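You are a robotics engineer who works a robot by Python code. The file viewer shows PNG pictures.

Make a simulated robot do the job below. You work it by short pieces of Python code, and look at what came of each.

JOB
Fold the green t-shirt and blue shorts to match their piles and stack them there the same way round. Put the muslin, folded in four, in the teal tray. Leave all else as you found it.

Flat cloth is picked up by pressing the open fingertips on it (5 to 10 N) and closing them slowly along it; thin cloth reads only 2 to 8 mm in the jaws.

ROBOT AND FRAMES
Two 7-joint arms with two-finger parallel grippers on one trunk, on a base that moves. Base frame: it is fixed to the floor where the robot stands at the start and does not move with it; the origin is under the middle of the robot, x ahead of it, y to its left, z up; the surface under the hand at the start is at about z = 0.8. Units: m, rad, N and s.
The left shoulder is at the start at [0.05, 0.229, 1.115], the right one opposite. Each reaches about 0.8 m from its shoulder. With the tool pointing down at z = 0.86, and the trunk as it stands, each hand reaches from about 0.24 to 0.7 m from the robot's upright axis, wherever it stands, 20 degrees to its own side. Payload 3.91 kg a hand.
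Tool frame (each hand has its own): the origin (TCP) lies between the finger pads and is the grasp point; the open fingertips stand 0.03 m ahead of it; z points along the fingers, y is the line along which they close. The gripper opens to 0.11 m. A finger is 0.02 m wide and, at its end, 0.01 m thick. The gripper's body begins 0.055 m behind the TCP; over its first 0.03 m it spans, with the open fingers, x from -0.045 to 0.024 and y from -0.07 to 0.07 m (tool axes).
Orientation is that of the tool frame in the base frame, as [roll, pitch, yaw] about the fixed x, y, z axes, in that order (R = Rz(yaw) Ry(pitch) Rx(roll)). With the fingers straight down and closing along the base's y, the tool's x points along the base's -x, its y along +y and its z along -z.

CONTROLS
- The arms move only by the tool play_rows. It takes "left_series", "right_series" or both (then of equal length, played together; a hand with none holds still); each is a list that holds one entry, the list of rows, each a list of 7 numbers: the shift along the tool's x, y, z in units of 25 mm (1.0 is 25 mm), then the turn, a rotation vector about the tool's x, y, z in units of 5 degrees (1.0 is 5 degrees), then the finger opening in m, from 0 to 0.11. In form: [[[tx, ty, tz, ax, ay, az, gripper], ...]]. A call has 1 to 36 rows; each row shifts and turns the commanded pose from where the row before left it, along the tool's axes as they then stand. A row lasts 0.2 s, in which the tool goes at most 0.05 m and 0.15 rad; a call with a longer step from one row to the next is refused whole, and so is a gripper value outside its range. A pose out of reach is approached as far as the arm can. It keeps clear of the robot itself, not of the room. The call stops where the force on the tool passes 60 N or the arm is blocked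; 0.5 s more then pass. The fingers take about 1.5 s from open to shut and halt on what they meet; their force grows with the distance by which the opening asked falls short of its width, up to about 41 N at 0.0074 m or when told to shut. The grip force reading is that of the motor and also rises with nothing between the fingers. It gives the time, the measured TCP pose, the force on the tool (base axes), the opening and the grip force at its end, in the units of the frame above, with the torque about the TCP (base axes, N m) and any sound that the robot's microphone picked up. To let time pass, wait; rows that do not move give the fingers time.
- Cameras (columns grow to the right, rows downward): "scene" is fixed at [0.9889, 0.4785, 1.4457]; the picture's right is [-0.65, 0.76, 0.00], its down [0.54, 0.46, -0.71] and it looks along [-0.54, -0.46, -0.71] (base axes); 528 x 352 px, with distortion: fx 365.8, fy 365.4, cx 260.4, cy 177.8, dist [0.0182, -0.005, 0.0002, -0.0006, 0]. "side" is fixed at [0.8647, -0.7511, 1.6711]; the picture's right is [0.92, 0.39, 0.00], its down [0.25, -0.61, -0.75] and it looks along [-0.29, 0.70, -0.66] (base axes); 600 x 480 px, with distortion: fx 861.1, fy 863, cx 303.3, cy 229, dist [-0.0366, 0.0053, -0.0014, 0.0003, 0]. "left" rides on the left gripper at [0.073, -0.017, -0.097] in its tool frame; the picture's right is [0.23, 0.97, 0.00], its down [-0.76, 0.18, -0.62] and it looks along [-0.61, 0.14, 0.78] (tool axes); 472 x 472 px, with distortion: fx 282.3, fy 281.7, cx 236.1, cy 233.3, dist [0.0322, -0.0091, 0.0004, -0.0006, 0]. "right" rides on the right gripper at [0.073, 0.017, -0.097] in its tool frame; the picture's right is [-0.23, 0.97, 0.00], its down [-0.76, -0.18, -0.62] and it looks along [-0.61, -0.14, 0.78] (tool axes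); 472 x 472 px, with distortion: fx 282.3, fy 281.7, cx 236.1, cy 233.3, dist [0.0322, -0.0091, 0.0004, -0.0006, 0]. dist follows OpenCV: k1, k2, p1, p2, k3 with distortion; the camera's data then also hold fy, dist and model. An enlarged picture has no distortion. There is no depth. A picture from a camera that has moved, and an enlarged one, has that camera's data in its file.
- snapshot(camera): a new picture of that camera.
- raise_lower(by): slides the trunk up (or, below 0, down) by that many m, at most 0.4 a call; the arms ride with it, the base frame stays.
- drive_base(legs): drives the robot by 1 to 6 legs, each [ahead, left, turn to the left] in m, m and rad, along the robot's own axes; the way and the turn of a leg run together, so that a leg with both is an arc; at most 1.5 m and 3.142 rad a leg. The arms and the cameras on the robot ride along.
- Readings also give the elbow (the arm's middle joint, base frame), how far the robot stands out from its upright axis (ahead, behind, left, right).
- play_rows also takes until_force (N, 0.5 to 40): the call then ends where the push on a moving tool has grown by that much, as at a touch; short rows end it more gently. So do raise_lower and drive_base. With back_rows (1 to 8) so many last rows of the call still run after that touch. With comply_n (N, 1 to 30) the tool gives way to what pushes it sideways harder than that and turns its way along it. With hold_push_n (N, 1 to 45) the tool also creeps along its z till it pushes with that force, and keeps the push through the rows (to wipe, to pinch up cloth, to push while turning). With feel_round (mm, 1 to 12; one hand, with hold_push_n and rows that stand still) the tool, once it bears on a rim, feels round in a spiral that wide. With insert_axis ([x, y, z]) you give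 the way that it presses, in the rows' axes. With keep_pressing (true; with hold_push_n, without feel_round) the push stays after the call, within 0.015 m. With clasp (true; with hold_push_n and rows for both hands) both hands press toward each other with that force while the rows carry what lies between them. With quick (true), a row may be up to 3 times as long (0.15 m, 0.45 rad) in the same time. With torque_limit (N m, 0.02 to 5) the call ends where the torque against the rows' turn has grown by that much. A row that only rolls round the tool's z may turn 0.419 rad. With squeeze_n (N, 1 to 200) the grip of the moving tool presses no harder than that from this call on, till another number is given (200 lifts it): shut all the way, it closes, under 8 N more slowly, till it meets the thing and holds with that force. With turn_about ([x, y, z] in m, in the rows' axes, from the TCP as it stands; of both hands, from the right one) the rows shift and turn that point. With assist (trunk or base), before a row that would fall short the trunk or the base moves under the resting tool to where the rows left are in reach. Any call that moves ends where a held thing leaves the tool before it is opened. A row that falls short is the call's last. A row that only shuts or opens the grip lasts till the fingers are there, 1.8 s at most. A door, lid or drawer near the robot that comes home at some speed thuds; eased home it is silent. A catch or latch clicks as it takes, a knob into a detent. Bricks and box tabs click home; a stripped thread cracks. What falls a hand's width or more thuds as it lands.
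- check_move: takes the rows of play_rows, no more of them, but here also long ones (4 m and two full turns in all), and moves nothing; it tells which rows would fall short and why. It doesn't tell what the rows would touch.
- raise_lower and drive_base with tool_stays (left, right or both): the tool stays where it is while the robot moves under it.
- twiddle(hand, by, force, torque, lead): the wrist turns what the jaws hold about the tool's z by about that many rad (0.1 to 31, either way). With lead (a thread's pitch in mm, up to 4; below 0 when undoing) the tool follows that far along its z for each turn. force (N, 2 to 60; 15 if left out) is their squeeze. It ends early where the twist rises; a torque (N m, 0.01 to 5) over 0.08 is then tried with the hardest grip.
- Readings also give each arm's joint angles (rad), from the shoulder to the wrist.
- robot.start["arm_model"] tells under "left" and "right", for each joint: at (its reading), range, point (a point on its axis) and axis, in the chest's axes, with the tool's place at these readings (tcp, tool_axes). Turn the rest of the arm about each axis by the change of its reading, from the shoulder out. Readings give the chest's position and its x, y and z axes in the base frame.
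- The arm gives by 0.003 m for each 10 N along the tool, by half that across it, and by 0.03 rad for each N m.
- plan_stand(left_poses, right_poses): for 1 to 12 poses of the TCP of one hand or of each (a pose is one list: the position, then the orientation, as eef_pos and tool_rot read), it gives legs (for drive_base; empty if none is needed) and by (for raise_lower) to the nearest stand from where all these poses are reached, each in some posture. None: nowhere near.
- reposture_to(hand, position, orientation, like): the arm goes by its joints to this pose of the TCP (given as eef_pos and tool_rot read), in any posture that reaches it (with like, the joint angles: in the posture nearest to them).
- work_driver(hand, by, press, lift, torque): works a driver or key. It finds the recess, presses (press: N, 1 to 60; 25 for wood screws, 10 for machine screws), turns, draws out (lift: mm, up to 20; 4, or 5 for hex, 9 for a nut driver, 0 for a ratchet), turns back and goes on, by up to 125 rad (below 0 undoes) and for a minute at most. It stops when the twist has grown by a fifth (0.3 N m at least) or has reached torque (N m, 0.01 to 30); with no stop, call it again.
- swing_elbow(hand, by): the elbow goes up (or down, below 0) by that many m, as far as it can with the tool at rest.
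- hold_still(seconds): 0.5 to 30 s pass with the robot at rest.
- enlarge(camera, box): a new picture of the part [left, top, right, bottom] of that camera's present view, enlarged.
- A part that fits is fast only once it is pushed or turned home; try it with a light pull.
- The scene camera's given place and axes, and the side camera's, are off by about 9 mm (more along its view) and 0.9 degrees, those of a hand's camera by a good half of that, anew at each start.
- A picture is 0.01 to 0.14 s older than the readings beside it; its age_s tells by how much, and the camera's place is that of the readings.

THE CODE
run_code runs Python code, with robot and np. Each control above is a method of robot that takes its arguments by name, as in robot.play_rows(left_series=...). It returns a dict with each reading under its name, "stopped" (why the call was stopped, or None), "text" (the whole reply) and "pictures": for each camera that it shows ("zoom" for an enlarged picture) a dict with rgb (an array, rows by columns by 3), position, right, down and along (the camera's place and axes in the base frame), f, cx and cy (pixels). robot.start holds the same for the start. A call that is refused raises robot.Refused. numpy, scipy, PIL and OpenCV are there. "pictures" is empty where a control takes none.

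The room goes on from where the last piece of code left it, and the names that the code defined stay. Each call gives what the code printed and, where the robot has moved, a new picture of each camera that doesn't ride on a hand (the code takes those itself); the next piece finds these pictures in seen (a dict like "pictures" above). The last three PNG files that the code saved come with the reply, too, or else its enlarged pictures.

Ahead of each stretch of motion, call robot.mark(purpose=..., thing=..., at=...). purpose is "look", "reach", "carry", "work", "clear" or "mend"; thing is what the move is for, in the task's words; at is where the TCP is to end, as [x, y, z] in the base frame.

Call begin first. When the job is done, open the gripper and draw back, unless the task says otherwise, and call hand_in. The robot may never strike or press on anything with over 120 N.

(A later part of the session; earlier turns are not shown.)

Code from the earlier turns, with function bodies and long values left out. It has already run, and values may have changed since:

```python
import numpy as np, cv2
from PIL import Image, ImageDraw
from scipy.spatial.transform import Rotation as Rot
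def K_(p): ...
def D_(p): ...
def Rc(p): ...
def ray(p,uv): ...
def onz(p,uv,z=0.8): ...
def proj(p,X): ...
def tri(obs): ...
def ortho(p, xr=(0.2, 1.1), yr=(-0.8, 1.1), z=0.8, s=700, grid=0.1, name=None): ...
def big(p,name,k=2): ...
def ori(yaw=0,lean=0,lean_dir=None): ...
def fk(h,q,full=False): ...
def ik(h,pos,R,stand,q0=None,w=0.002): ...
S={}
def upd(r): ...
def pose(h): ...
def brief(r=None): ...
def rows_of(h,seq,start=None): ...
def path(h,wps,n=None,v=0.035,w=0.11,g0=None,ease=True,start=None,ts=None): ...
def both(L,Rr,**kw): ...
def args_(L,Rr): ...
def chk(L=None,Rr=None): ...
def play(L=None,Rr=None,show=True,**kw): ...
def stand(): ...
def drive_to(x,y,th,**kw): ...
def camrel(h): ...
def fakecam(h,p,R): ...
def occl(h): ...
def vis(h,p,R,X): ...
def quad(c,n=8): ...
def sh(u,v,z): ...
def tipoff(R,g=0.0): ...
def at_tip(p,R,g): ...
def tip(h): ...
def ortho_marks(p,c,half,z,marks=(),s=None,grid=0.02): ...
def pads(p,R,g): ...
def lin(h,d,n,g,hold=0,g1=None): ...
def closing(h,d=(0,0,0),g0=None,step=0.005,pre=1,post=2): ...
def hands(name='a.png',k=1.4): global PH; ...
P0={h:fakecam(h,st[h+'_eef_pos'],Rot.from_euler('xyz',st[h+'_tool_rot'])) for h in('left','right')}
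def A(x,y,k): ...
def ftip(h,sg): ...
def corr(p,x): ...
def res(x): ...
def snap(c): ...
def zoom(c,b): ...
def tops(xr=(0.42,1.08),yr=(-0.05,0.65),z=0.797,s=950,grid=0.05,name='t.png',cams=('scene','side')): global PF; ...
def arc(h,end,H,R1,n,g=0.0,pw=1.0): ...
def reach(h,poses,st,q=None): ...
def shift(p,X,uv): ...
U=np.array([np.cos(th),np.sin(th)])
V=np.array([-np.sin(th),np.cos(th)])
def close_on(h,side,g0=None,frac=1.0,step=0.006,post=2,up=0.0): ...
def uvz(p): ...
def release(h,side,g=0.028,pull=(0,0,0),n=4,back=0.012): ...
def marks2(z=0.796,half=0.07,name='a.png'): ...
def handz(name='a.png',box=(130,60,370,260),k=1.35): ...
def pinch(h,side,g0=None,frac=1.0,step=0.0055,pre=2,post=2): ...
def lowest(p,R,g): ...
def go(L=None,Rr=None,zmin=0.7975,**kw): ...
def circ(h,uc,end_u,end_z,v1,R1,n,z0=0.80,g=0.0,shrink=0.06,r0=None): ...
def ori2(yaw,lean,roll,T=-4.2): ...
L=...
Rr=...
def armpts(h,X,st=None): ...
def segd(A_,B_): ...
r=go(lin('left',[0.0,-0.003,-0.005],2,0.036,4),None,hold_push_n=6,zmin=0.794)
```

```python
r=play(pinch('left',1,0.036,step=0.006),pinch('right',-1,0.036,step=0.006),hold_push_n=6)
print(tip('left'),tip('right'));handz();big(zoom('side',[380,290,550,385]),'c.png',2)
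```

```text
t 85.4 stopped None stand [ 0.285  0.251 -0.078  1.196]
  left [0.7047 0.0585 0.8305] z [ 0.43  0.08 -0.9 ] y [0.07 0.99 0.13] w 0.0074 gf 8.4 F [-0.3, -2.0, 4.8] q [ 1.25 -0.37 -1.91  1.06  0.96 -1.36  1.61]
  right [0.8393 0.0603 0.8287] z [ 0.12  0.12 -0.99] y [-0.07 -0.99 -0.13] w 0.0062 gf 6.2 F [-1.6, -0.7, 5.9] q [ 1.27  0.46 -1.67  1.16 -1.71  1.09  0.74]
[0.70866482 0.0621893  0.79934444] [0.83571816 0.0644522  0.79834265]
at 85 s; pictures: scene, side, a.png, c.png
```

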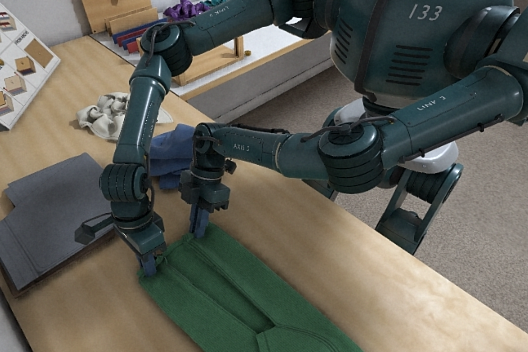

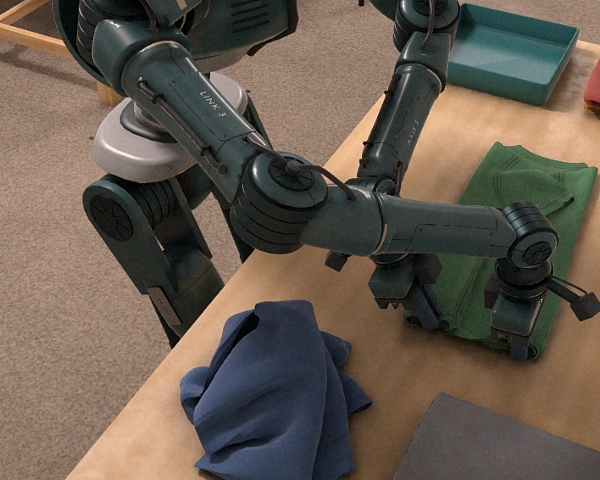

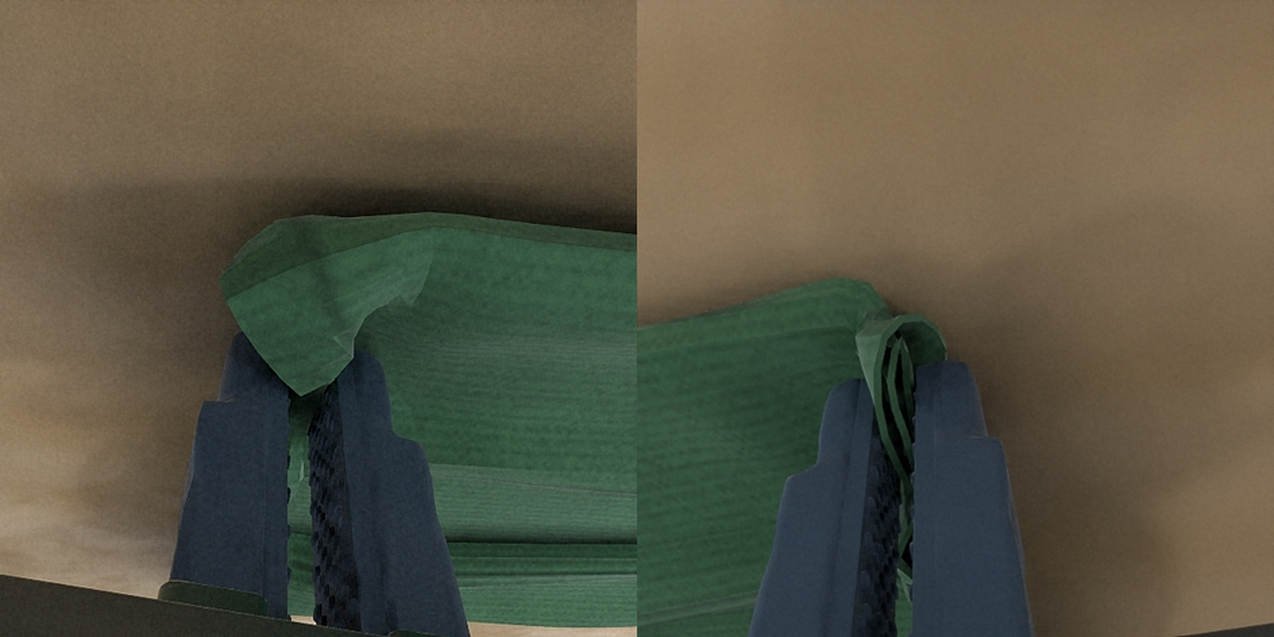

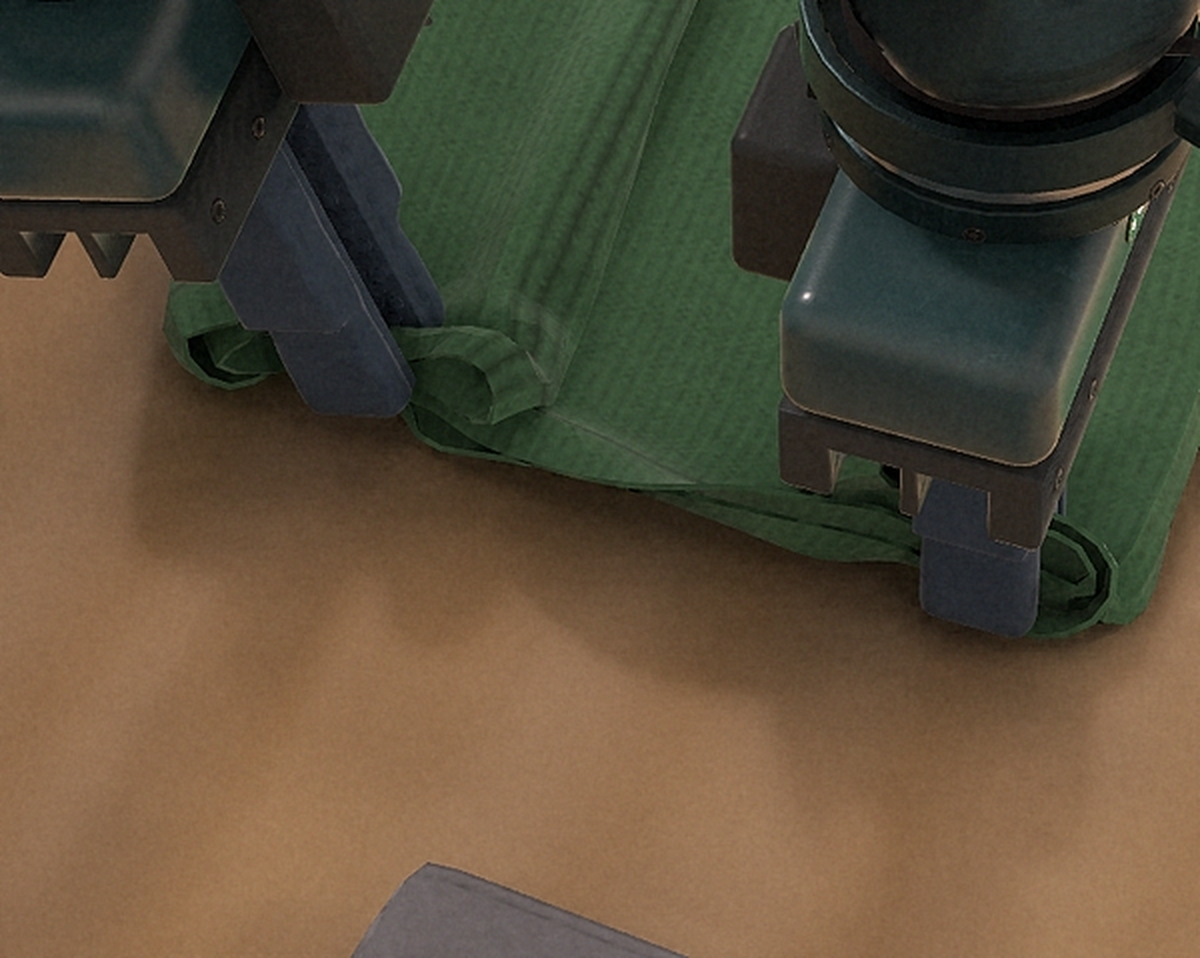

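```python
aL=uvz(tip('left'));aR=uvz(tip('right'));print(aL,aR)
def wp(u,v,z,R): return at_tip(sh(u,v,z),R,0.0)
L,Rr=both([wp(aL[0],0.045,0.875,ori2(0,25,5)),wp(aL[0]-0.003,0.125,0.955,ori2(0,27,0))],[wp(aR[0],0.045,0.875,ori2(-180,8,5)),wp(aR[0]-0.003,0.125,0.955,ori2(-180,11,0))],gl=0,gr=0,n=9)
robot.mark(purpose='work',thing='green t-shirt',at=list(sh(-0.07,0.445,0.86)))
r=go(L,Rr)
if r:
    st=stand();r=drive_to(st[0]+0.078*0.255-0.003,st[1]+0.255,-0.078);brief()
    print(uvz(tip('left')),uvz(tip('right')));handz(box=(0,0,472,330));big(snap('side'),'b.png',1.7)
```

```text
[-0.0591725   0.02291716  0.79934444] [0.0673739  0.03447914 0.79834265]
t 87.9 stopped None stand [ 0.285  0.251 -0.078  1.197]
  left [0.71   0.1649 0.9845] z [ 0.45 -0.03 -0.89] y [0.08 1.   0.01] w 0.0038 gf 40.5 F [-0.3, -1.0, 0.9] q [ 1.55  0.11 -1.68  1.8   1.06 -1.54  1.72]
  right [0.8438 0.1541 0.9838] z [ 0.19 -0.01 -0.98] y [-0.07 -1.   -0.  ] w 0.0034 gf 40.5 F [0.0, -0.2, 0.2] q [ 1.56  0.29 -1.63  1.3  -1.73  1.4   1.03]
t 91.1 stopped None stand [ 0.303  0.508 -0.077  1.197]
  left [0.7274 0.4228 0.9843] z [ 0.45 -0.03 -0.89] y [0.07 1.   0.01] w 0.0038 gf 41.1 F [-0.2, -0.8, 0.5] q [ 1.55  0.11 -1.68  1.8   1.06 -1.54  1.72]
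  right [0.8612 0.4119 0.9838] z [ 0.19 -0.01 -0.98] y [-0.07 -1.   -0.  ] w 0.0034 gf 40.7 F [0.0, 0.1, 0.3] q [ 1.56  0.29 -1.63  1.3  -1.73  1.4   1.03]
[-0.06235151  0.38419529  0.95300689] [0.06321757 0.38295426 0.95244734]
at 92 s; pictures: scene, side, a.png, b.png
```

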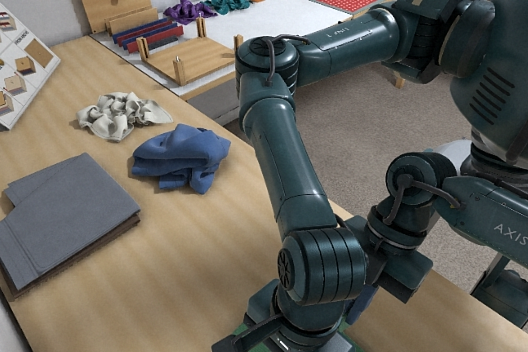

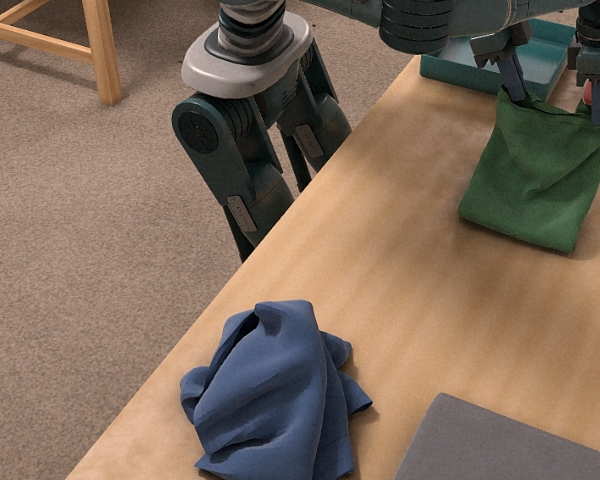

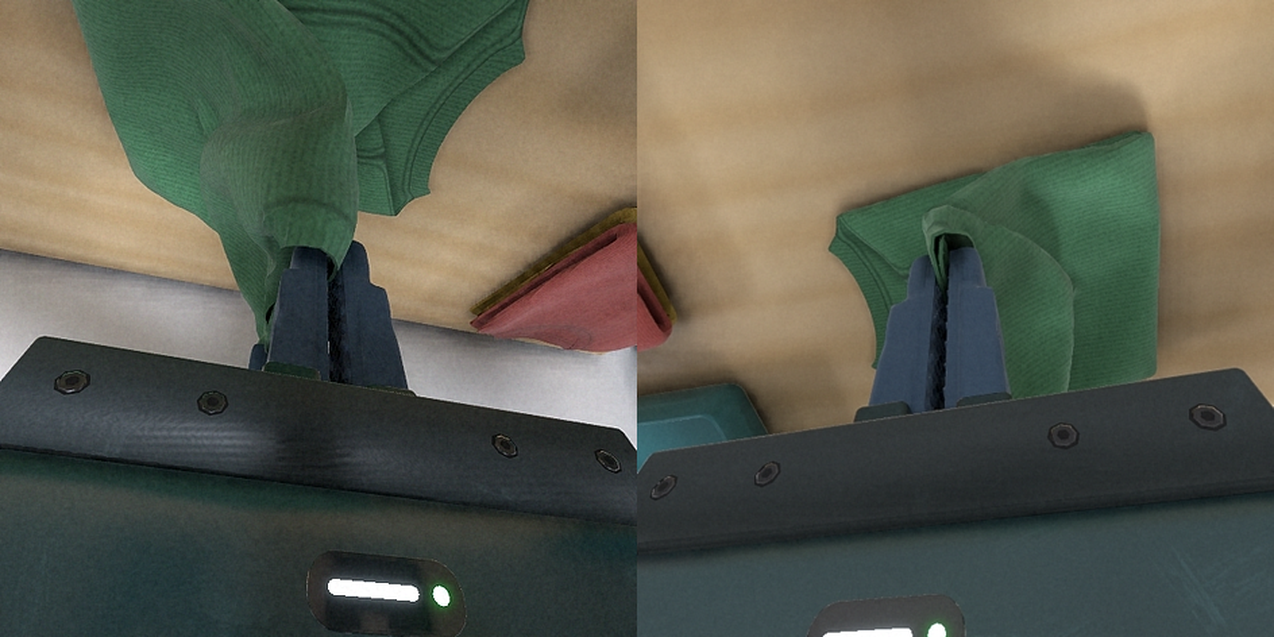

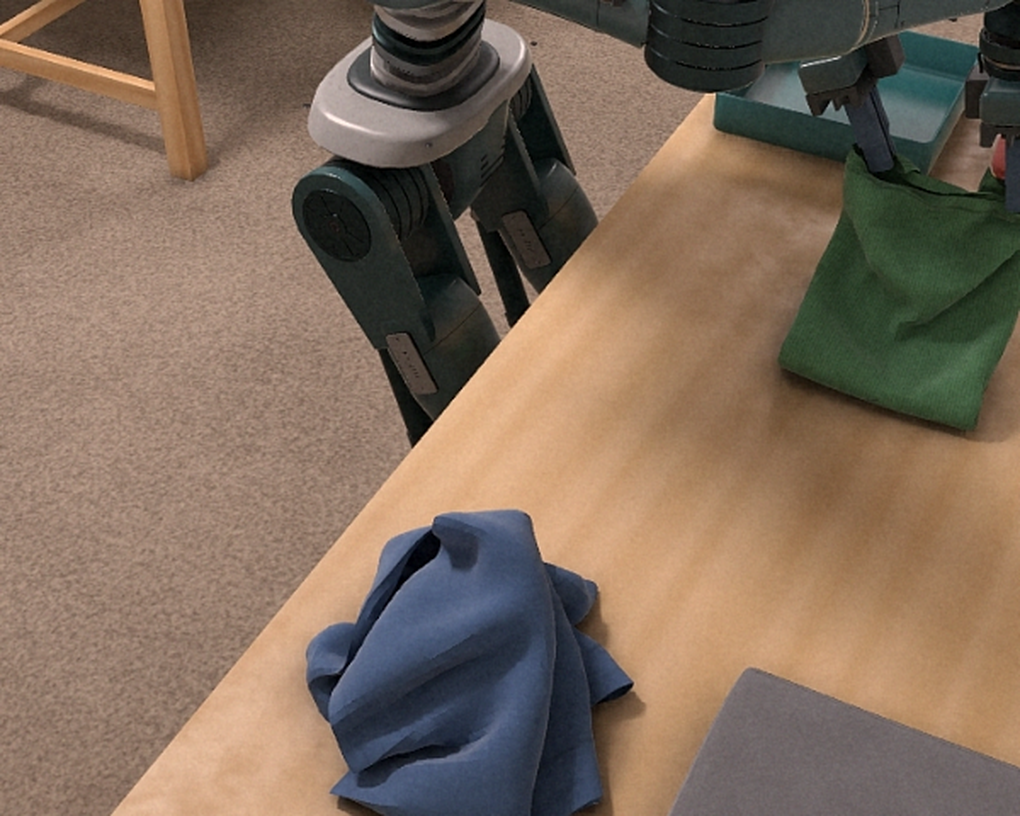

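```python
PL=snap('left');PR=snap('right')
Image.fromarray(np.hstack([np.array(ortho(p,(0.62,0.95),(0.22,0.62),0.80,1600,0.02)) for p in(PL,PR)])).save('a.png')
ortho(snap('side'),(0.62,0.95),(0.18,0.5),0.805,1800,0.02,name='b.png')
```

```text
at 92 s; pictures: a.png, b.png
```

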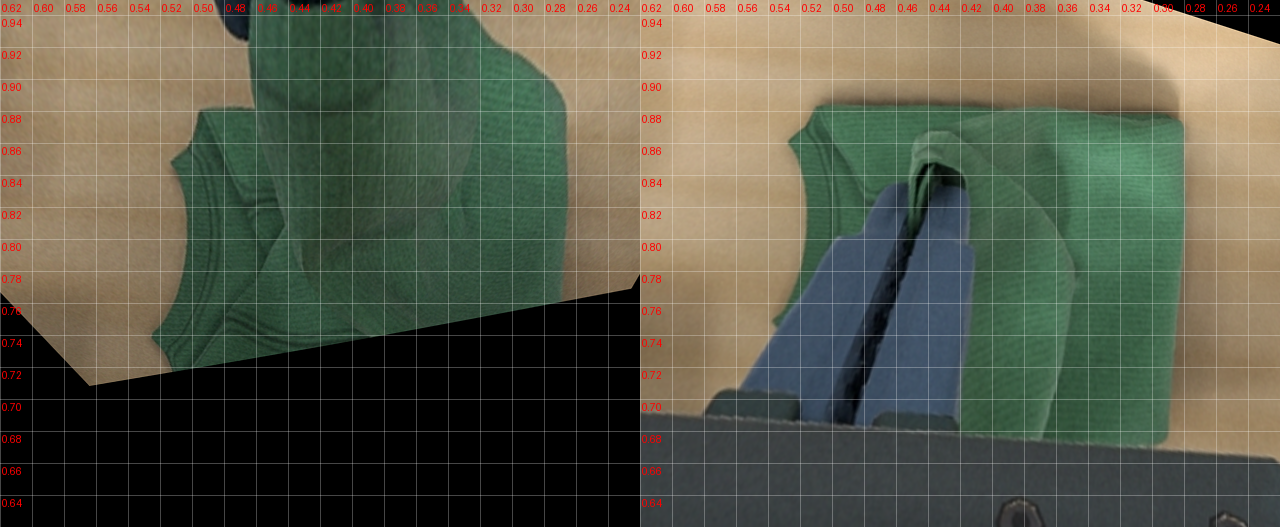

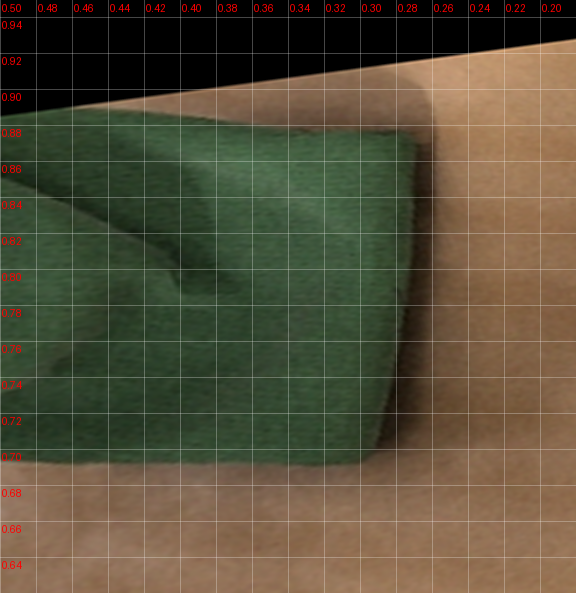

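```python
L,Rr=both([wp(-0.067,0.430,0.895,ori2(0,28,-14)),wp(-0.070,0.448,0.834,ori2(0,28,-24))],[wp(0.060,0.430,0.895,ori2(-180,15,-14)),wp(0.058,0.448,0.834,ori2(-180,16,-24))],gl=0,gr=0,n=9)
robot.mark(purpose='work',thing='green t-shirt',at=list(L[-1][0]))
r=go(L,Rr)
if r:
    handz(box=(0,0,472,330));big(zoom('side',[440,100,600,270]),'b.png',1.6)
```

```text
t 93.8 stopped None stand [ 0.302  0.508 -0.077  1.19 ]
  left [0.7241 0.4997 0.8626] z [ 0.44 -0.39 -0.81] y [ 0.07  0.91 -0.41] w 0.0036 gf 41.0 F [-0.4, -1.1, 1.2] q [ 1.22  0.58 -1.8   2.02  0.54 -0.99  1.88]
  right [0.8589 0.4904 0.8637] z [ 0.25 -0.41 -0.88] y [-0.06 -0.91  0.41] w 0.0031 gf 41.1 F [-1.0, -0.4, 1.9] q [ 1.38 -0.25 -1.91  0.76 -1.95  1.46  1.06]
at 95 s; pictures: scene, side, a.png, b.png
```

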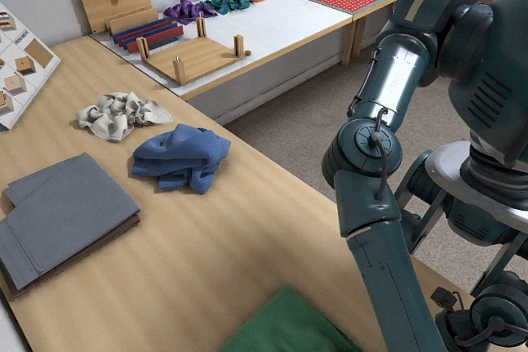

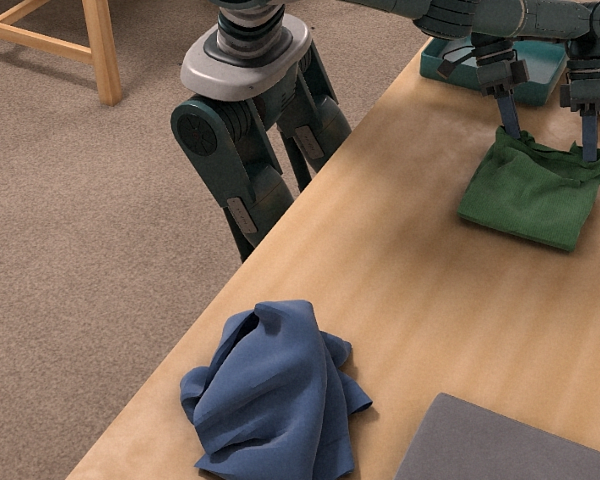

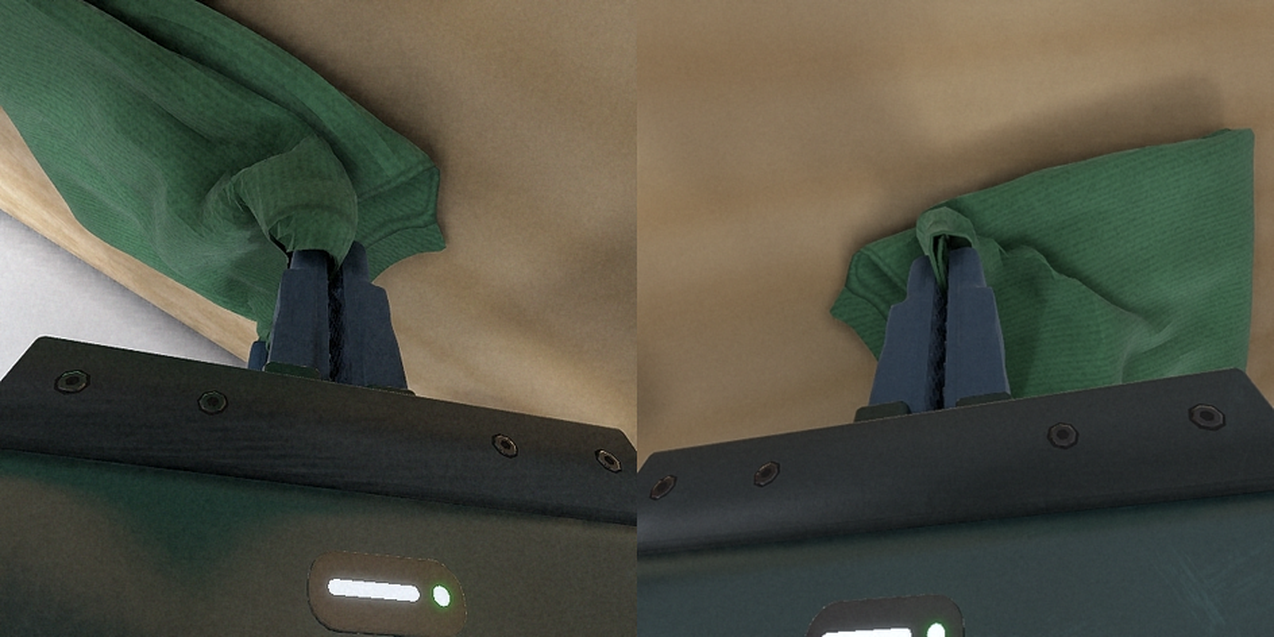

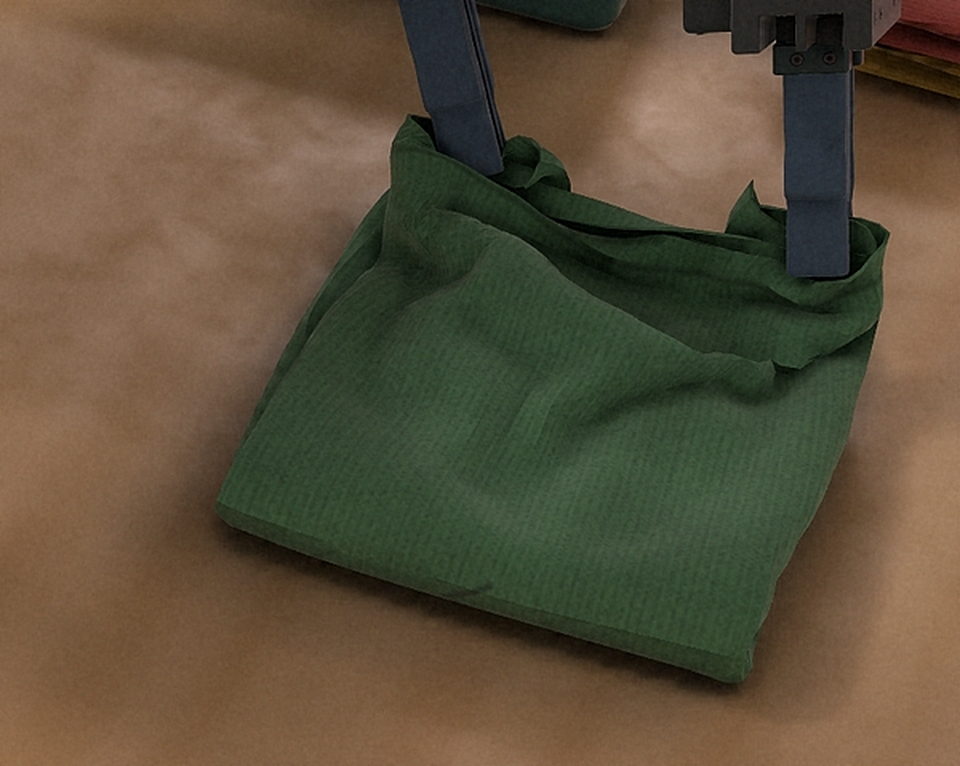

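```python
print('table leg foot',onz(P0['left'],(795/2,248/2),0.0))
st2=[0.294,0.37,-0.078,1.19]
Rp=ori2(-180,12,20)
print('left');reach('left',[at_tip([0.80,0.42,0.9],ori2(-90,15,5),0),at_tip([0.785,0.29,0.80],Rp,0),at_tip([0.80,0.48,1.04],ori(-170,0),0),at_tip([0.92,0.65,1.09],ori(-130,15,-4),0),at_tip([1.02,0.755,1.07],ori(-93,35,-3),0),at_tip([0.835,0.765,0.85],ori(-93,35,-3),0)],st2)
print('right');reach('right',[([0.78,0.1,1.0],ori(-100,10,0)),([0.76,0.05,1.02],ori(-100,40,70)),([0.74,0.0,1.05],ori(-105,70,72))],st2)
for yw,ln in [(-105,70),(-105,80),(-108,90)]:
    c=fakecam('right',[0.74,0.0,1.05],ori(yw,ln,72));print(proj(c,[[0.83,0.67,0.83],[1.06,0.67,0.83],[1.02,0.75,1.07]]).round())
```

```text
table leg foot [0.5727442  0.90098488 0.        ]
left
  left [0.792 0.424 0.929] [ 1.58  0.45 -1.83  1.72  1.26 -1.33 -0.24] 0.0 0.0
  left [0.788 0.279 0.83 ] [ 1.37 -0.26 -1.99  0.89  1.32 -1.42 -1.9 ] 0.0 0.0
  left [0.8  0.48 1.07] [ 1.76  0.6  -1.62  1.58  1.73 -1.62 -1.91] 0.0 0.0
  left [0.918 0.658 1.12 ] [ 1.83  0.8  -1.63  1.21  1.59 -1.51 -1.78] 0.0 0.0
  left [1.003 0.756 1.095] [ 1.7   0.84 -1.59  0.95  1.51 -1.07 -1.43] 0.0 0.0
  left [0.818 0.766 0.875] [ 1.29  1.36 -1.77  1.75  0.96 -0.61 -0.8 ] 0.0 0.0
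right
  right [0.78 0.1  1.  ] [ 1.65  0.86 -1.68  1.75 -1.66  1.39 -0.58] 0.0 0.0
  right [0.76 0.05 1.02] [ 1.44  1.21 -1.48  1.66 -1.05  1.11 -1.17] 0.0 0.0
  right [0.74 0.   1.05] [ 1.22  1.34 -1.37  1.47 -0.38  1.18 -1.65] 0.0 0.0
[[ 183.   48.]
 [ 273.   13.]
 [ 226. -152.]]
[[197. 104.]
 [278.  76.]
 [239. -46.]]
[[212. 153.]
 [286. 126.]
 [247.  30.]]
at 95 s; pictures: none, as the robot has not moved
```

```python
L=release('left',1,0.03,np.r_[V*0.012-U*0.001,-0.001]);Rr=release('right',-1,0.03,np.r_[V*0.012+U*0.001,-0.001])
Rp=ori2(0,12,20)
L+=path('left',[at_tip([0.735,0.505,0.885],ori2(0,26,-18),0.035),at_tip([0.79,0.44,0.915],ori2(0,15,10),0.044)],n=16,start=L[-1][:2],g0=0.03)
Rr+=path('right',[at_tip([0.865,0.48,0.90],ori2(-180,16,-18),0.035),at_tip([0.85,0.30,0.96],ori2(-150,10,-5),0.05),at_tip([0.78,0.14,0.99],ori(-110),0.06)],n=16,start=Rr[-1][:2],g0=0.03)
a=armpts('left',L[::3]+L[-1:]);b=armpts('right',Rr[::3]+Rr[-1:])
print([round(segd(x[2],y[2]),3) for x,y in zip(a,b)],[round(np.linalg.norm(x[0]-y[0]),3) for x,y in zip(L[::2],Rr[::2])])
robot.mark(purpose='clear',thing='green t-shirt',at=list(L[-1][0]))
r=go(L,Rr)
if r:
    robot.mark(purpose='reach',thing='green t-shirt',at=list(L[-1][0]+[-0.01,-0.138,0]))
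    drive_to(0.294,0.37,-0.078);brief()
    hands('a.png');big(zoom('side',[440,100,600,270]),'b.png',1.6);tops(xr=(0.6,0.95),yr=(0.2,0.6),z=0.81,s=1650,grid=0.02,cams=('left','side'))
```

```text
[np.float64(0.136), np.float64(0.138), np.float64(0.153), np.float64(0.17), np.float64(0.225), np.float64(0.27), np.float64(0.28), np.float64(0.269), np.float64(0.269)] [np.float64(0.136), np.float64(0.137), np.float64(0.139), np.float64(0.143), np.float64(0.146), np.float64(0.161), np.float64(0.208), np.float64(0.247), np.float64(0.274), np.float64(0.292), np.float64(0.302)]
t 99.7 stopped None stand [ 0.303  0.508 -0.077  1.192]
  left [0.7925 0.4349 0.946 ] z [ 0.27  0.15 -0.95] y [0.07 0.98 0.17] w 0.042 gf 0.1 F [0.0, -0.3, 0.5] q [ 1.54  0.02 -1.74  1.37  1.28 -1.51  1.36]
  right [0.7791 0.1396 1.0186] z [-0.    0.01 -1.  ] y [ 0.94 -0.34 -0.  ] w 0.0586 gf 0.2 F [0.2, 0.1, 0.4] q [ 1.65  0.98 -1.63  1.54 -1.52  1.57 -0.74]
t 101.7 stopped None stand [ 0.294  0.371 -0.077  1.192]
  left [0.784  0.2981 0.9461] z [ 0.27  0.14 -0.95] y [0.07 0.98 0.17] w 0.042 gf 0.0 F [-0.1, -0.1, 0.4] q [ 1.54  0.03 -1.74  1.37  1.28 -1.51  1.36]
  right [0.7707 0.0028 1.0188] z [-0.    0.01 -1.  ] y [ 0.94 -0.35 -0.  ] w 0.0586 gf 0.1 F [-0.3, 0.2, 0.5] q [ 1.65  0.98 -1.63  1.54 -1.52  1.57 -0.73]
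at 102 s; pictures: scene, side, a.png, b.png, t.png
```

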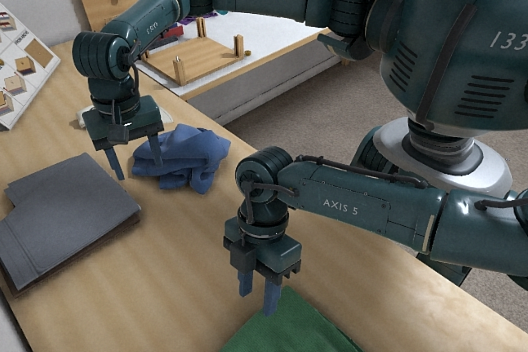

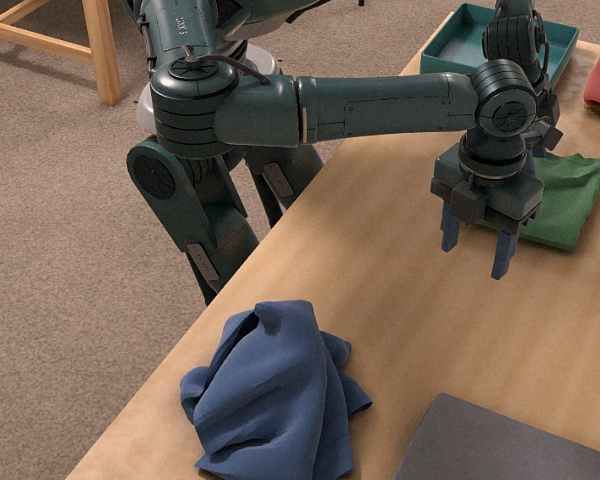

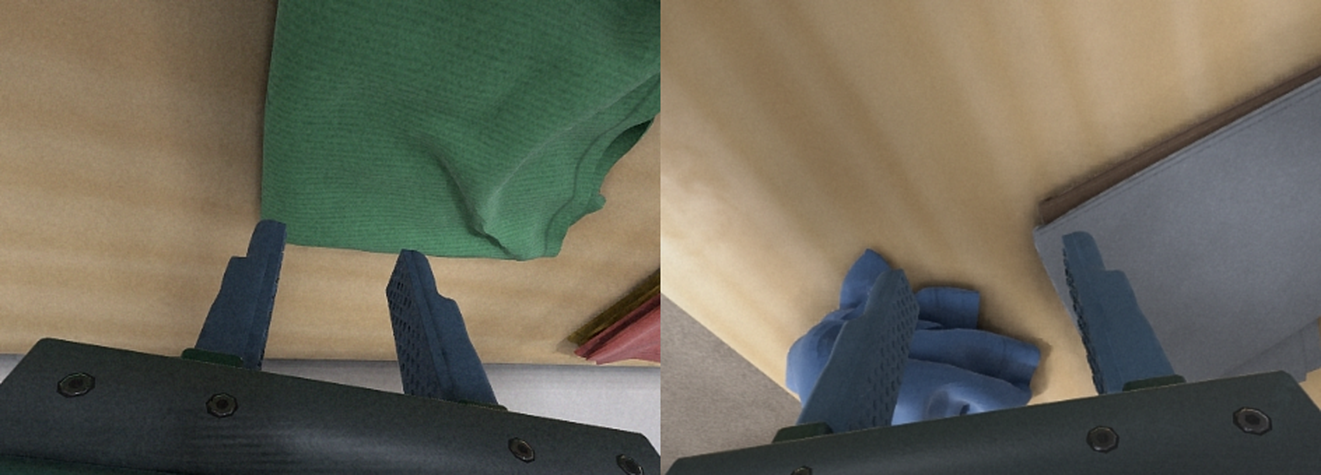

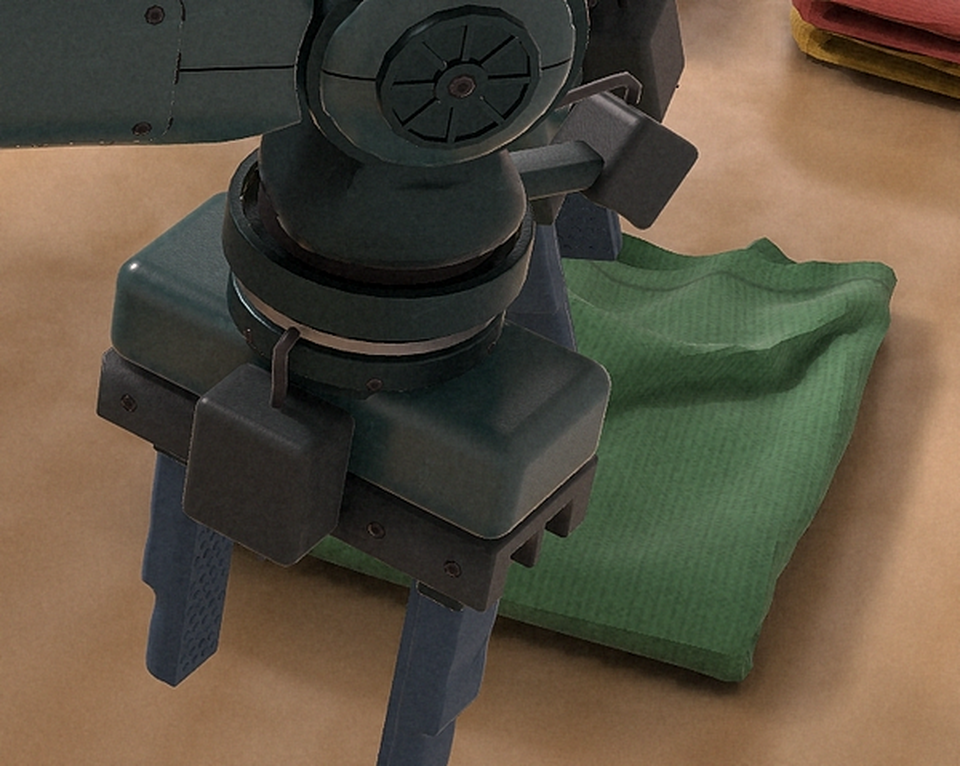

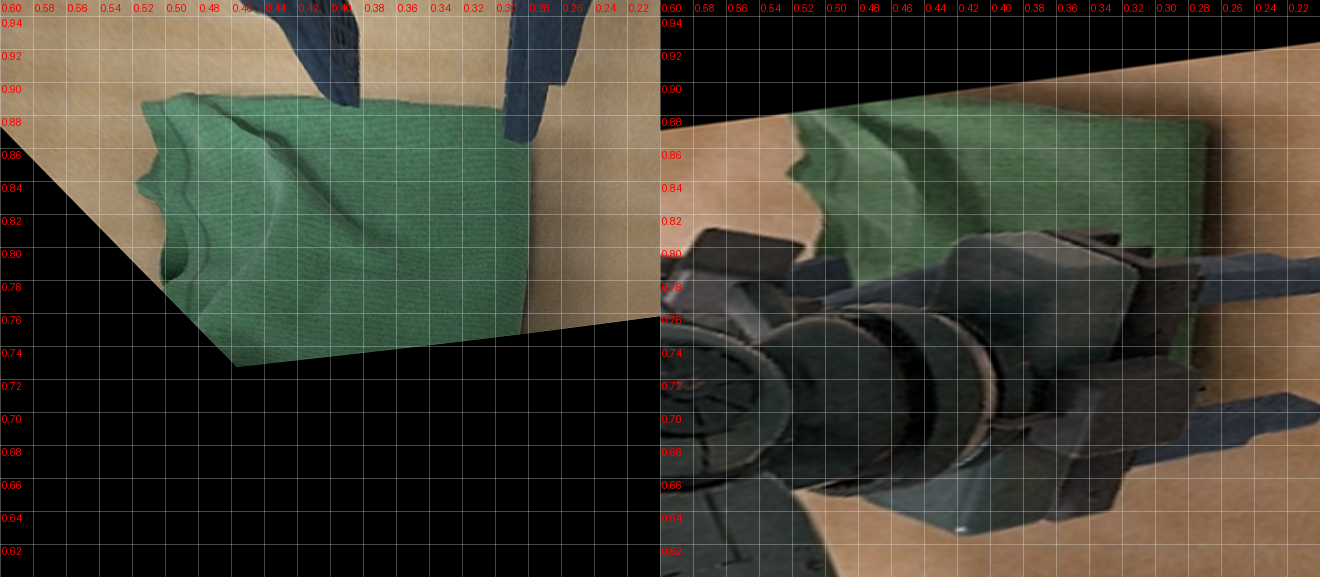

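```python
Rp=ori2(0,10,18)
L=path('left',[at_tip([0.783,0.291,0.85],Rp,0.042),at_tip([0.782,0.291,0.811],Rp,0.042)],n=8,v=0.03)
robot.mark(purpose='reach',thing='green t-shirt',at=list(L[-1][0]))
r=go(L,None,zmin=0.796)
if r:
    r=go(lin('left',[0,0,-0.004],2,0.042,5),None,hold_push_n=6,zmin=0.793)
    print(tip('left'));big(zoom('left',[60,0,420,280]),'a.png',2);big(zoom('scene',[200,260,370,352]),'b.png',1.8)
```

```text
t 103.6 stopped None stand [ 0.294  0.37  -0.077  1.192]
  left [0.7865 0.2809 0.8402] z [ 0.19  0.29 -0.94] y [0.07 0.95 0.31] w 0.042 gf 0.0 F [-0.2, -0.3, 0.3] q [ 1.34 -0.21 -1.88  0.93  1.26 -1.47  1.22]
  right [0.771  0.0017 1.018 ] z [-0.    0.01 -1.  ] y [ 0.94 -0.35 -0.01] w 0.0586 gf 0.2 F [0.0, 0.2, 0.2] q [ 1.65  0.98 -1.63  1.54 -1.52  1.57 -0.73]
t 105.2 stopped None stand [ 0.294  0.37  -0.077  1.192]
  left [0.7873 0.2814 0.8338] z [ 0.19  0.29 -0.94] y [0.07 0.95 0.31] w 0.042 gf 0.1 F [-0.5, -0.4, 5.3] q [ 1.33 -0.21 -1.88  0.92  1.25 -1.45  1.21]
  right [0.7707 0.0017 1.0184] z [-0.    0.01 -1.  ] y [ 0.94 -0.35 -0.  ] w 0.0586 gf 0.0 F [0.0, 0.2, 0.3] q [ 1.65  0.98 -1.63  1.54 -1.52  1.57 -0.73]
[0.78334495 0.29128205 0.80402245]
at 105 s; pictures: scene, side, a.png, b.png
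```

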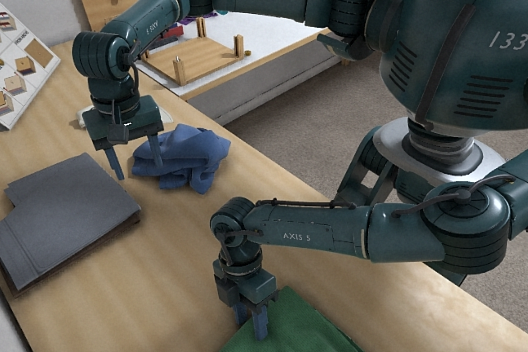

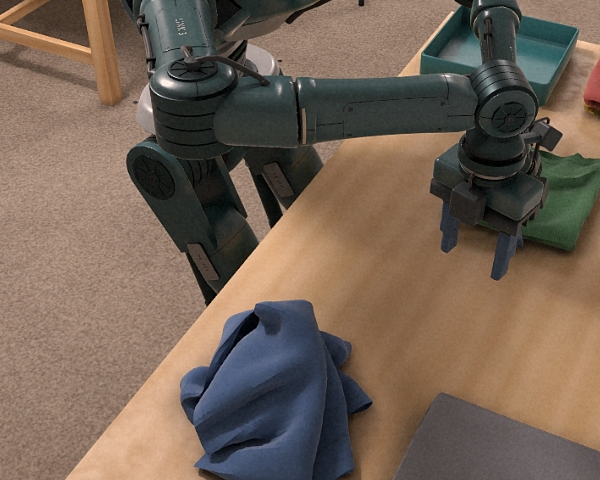

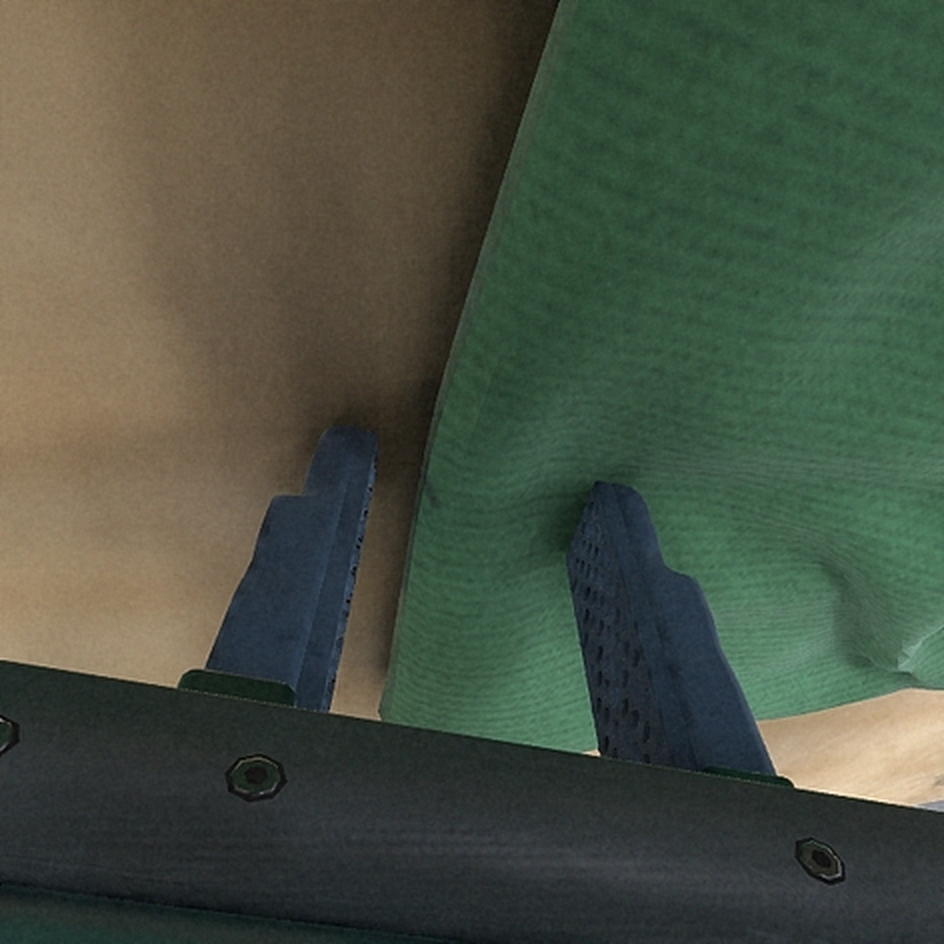

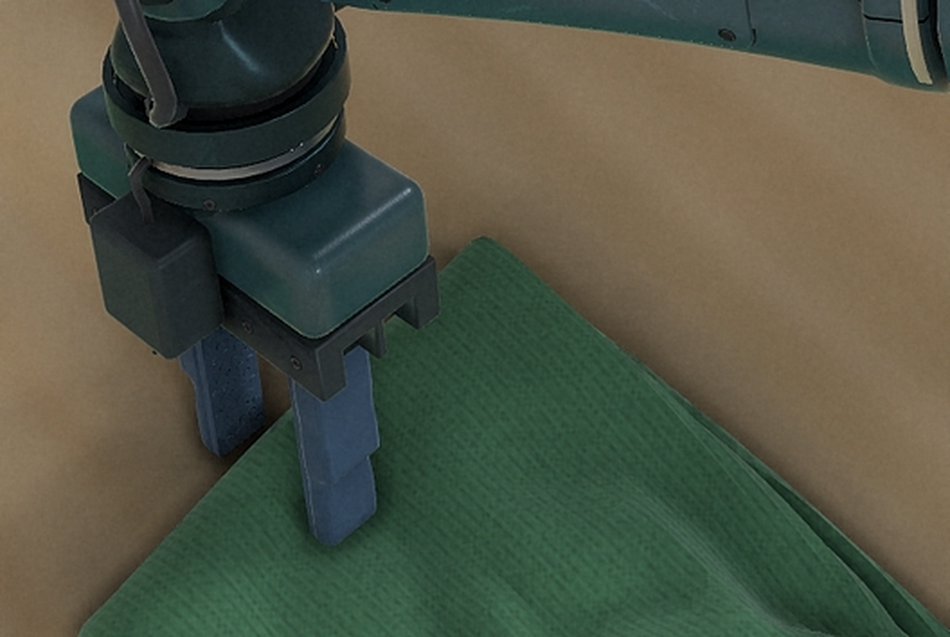

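```python
robot.mark(purpose='work',thing='green t-shirt',at=list(pose('left')[0]+[0,0.012,0]))
r=play(pinch('left',1,0.042,frac=0.75,step=0.006,pre=1),None,hold_push_n=6)
print(tip('left'));big(zoom('left',[60,0,420,280]),'a.png',2);big(zoom('scene',[200,260,370,352]),'b.png',1.8)
```

```text
t 107.7 stopped None stand [ 0.294  0.37  -0.077  1.192]
  left [0.7885 0.2964 0.829 ] z [ 0.2   0.29 -0.94] y [0.07 0.95 0.31] w 0.007 gf 9.8 F [-0.3, -1.7, 3.9] q [ 1.33 -0.16 -1.88  0.98  1.23 -1.45  1.24]
  right [0.7708 0.0017 1.0184] z [-0.    0.01 -1.  ] y [ 0.94 -0.35 -0.  ] w 0.0586 gf 0.0 F [0.2, 0.2, 0.4] q [ 1.65  0.98 -1.63  1.54 -1.52  1.57 -0.73]
[0.78461584 0.30627572 0.79921102]
at 109 s; pictures: scene, side, a.png, b.png
```

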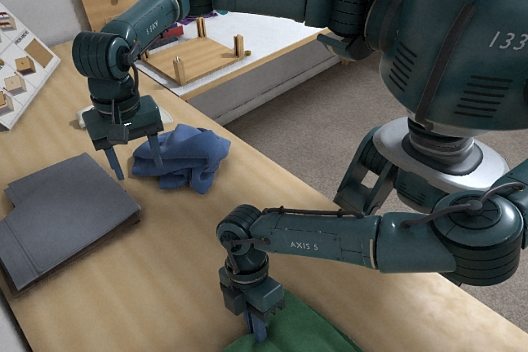

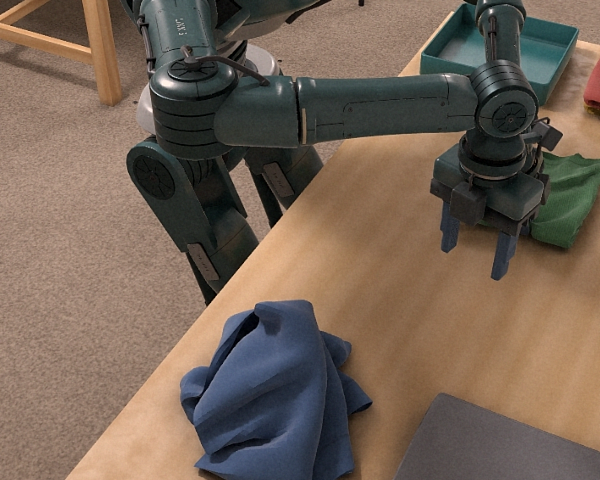

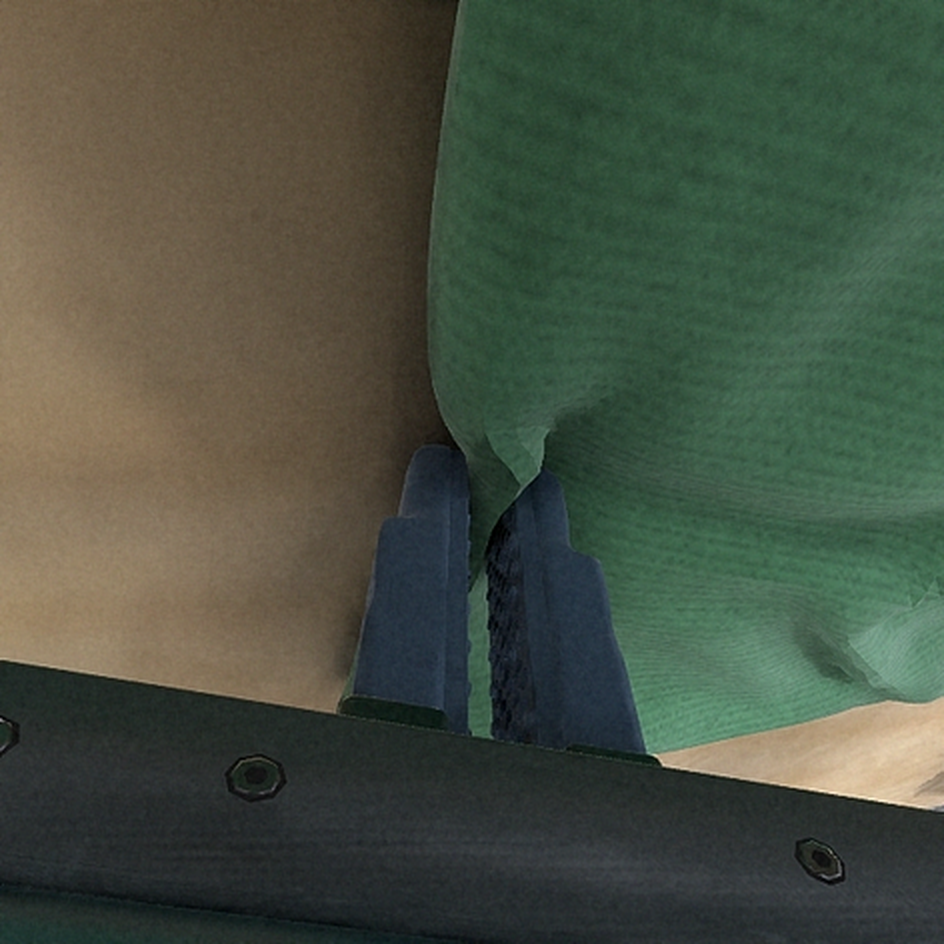

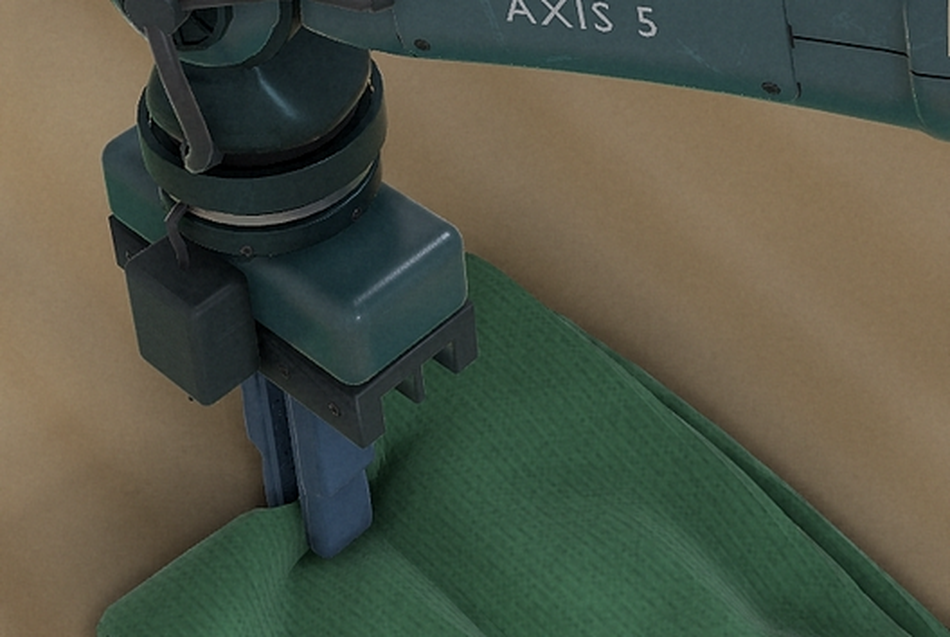

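```python
def ori3(yaw,lean,tw=10):
    """left hand on the fold: yaw of the pair, lean toward where the chest faces, tw = twist kept from the pinch"""
    return Rot.from_euler('z',yaw,degrees=True)*ori2(0,tw,-lean)
L=path('left',[at_tip([0.787,0.335,0.895],ori3(0,-14),0),at_tip([0.792,0.41,1.0],ori3(0,-5),0),at_tip([0.81,0.50,1.075],ori3(15,3),0)],g0=0,n=17)
Rr=path('right',[([0.70,0.0,1.03],ori(-110,84,64),0.0586)],n=17)
print(np.abs(np.array(rows_of('right',Rr))).max(0))
robot.mark(purpose='carry',thing='green t-shirt',at=list(L[-1][0]))
r=go(L,Rr)
if r: hands('a.png');big(zoom('side',[420,0,600,220]),'b.png',1.6)
```

```text
[0.05360516 0.18181404 0.08928684 0.12397911 1.17494984 0.00486841
 0.0586    ]
t 113.4 stopped None stand [ 0.294  0.37  -0.077  1.192]
  left [0.8163 0.5018 1.1054] z [ 0.18 -0.02 -0.98] y [-0.18  0.98 -0.05] w 0.0065 gf 7.1 F [-0.3, -0.4, -0.6] q [ 1.76  0.68 -1.51  1.66  1.58 -1.64  1.24]
  right [0.7003 0.0016 1.0304] z [ 0.44  0.89 -0.1 ] y [ 0.9  -0.43  0.1 ] w 0.0586 gf 0.0 F [-0.3, -0.9, -0.4] q [ 1.07  1.49 -1.49  1.64  0.06  1.03 -2.09]
at 114 s; pictures: scene, side, a.png, b.png
```

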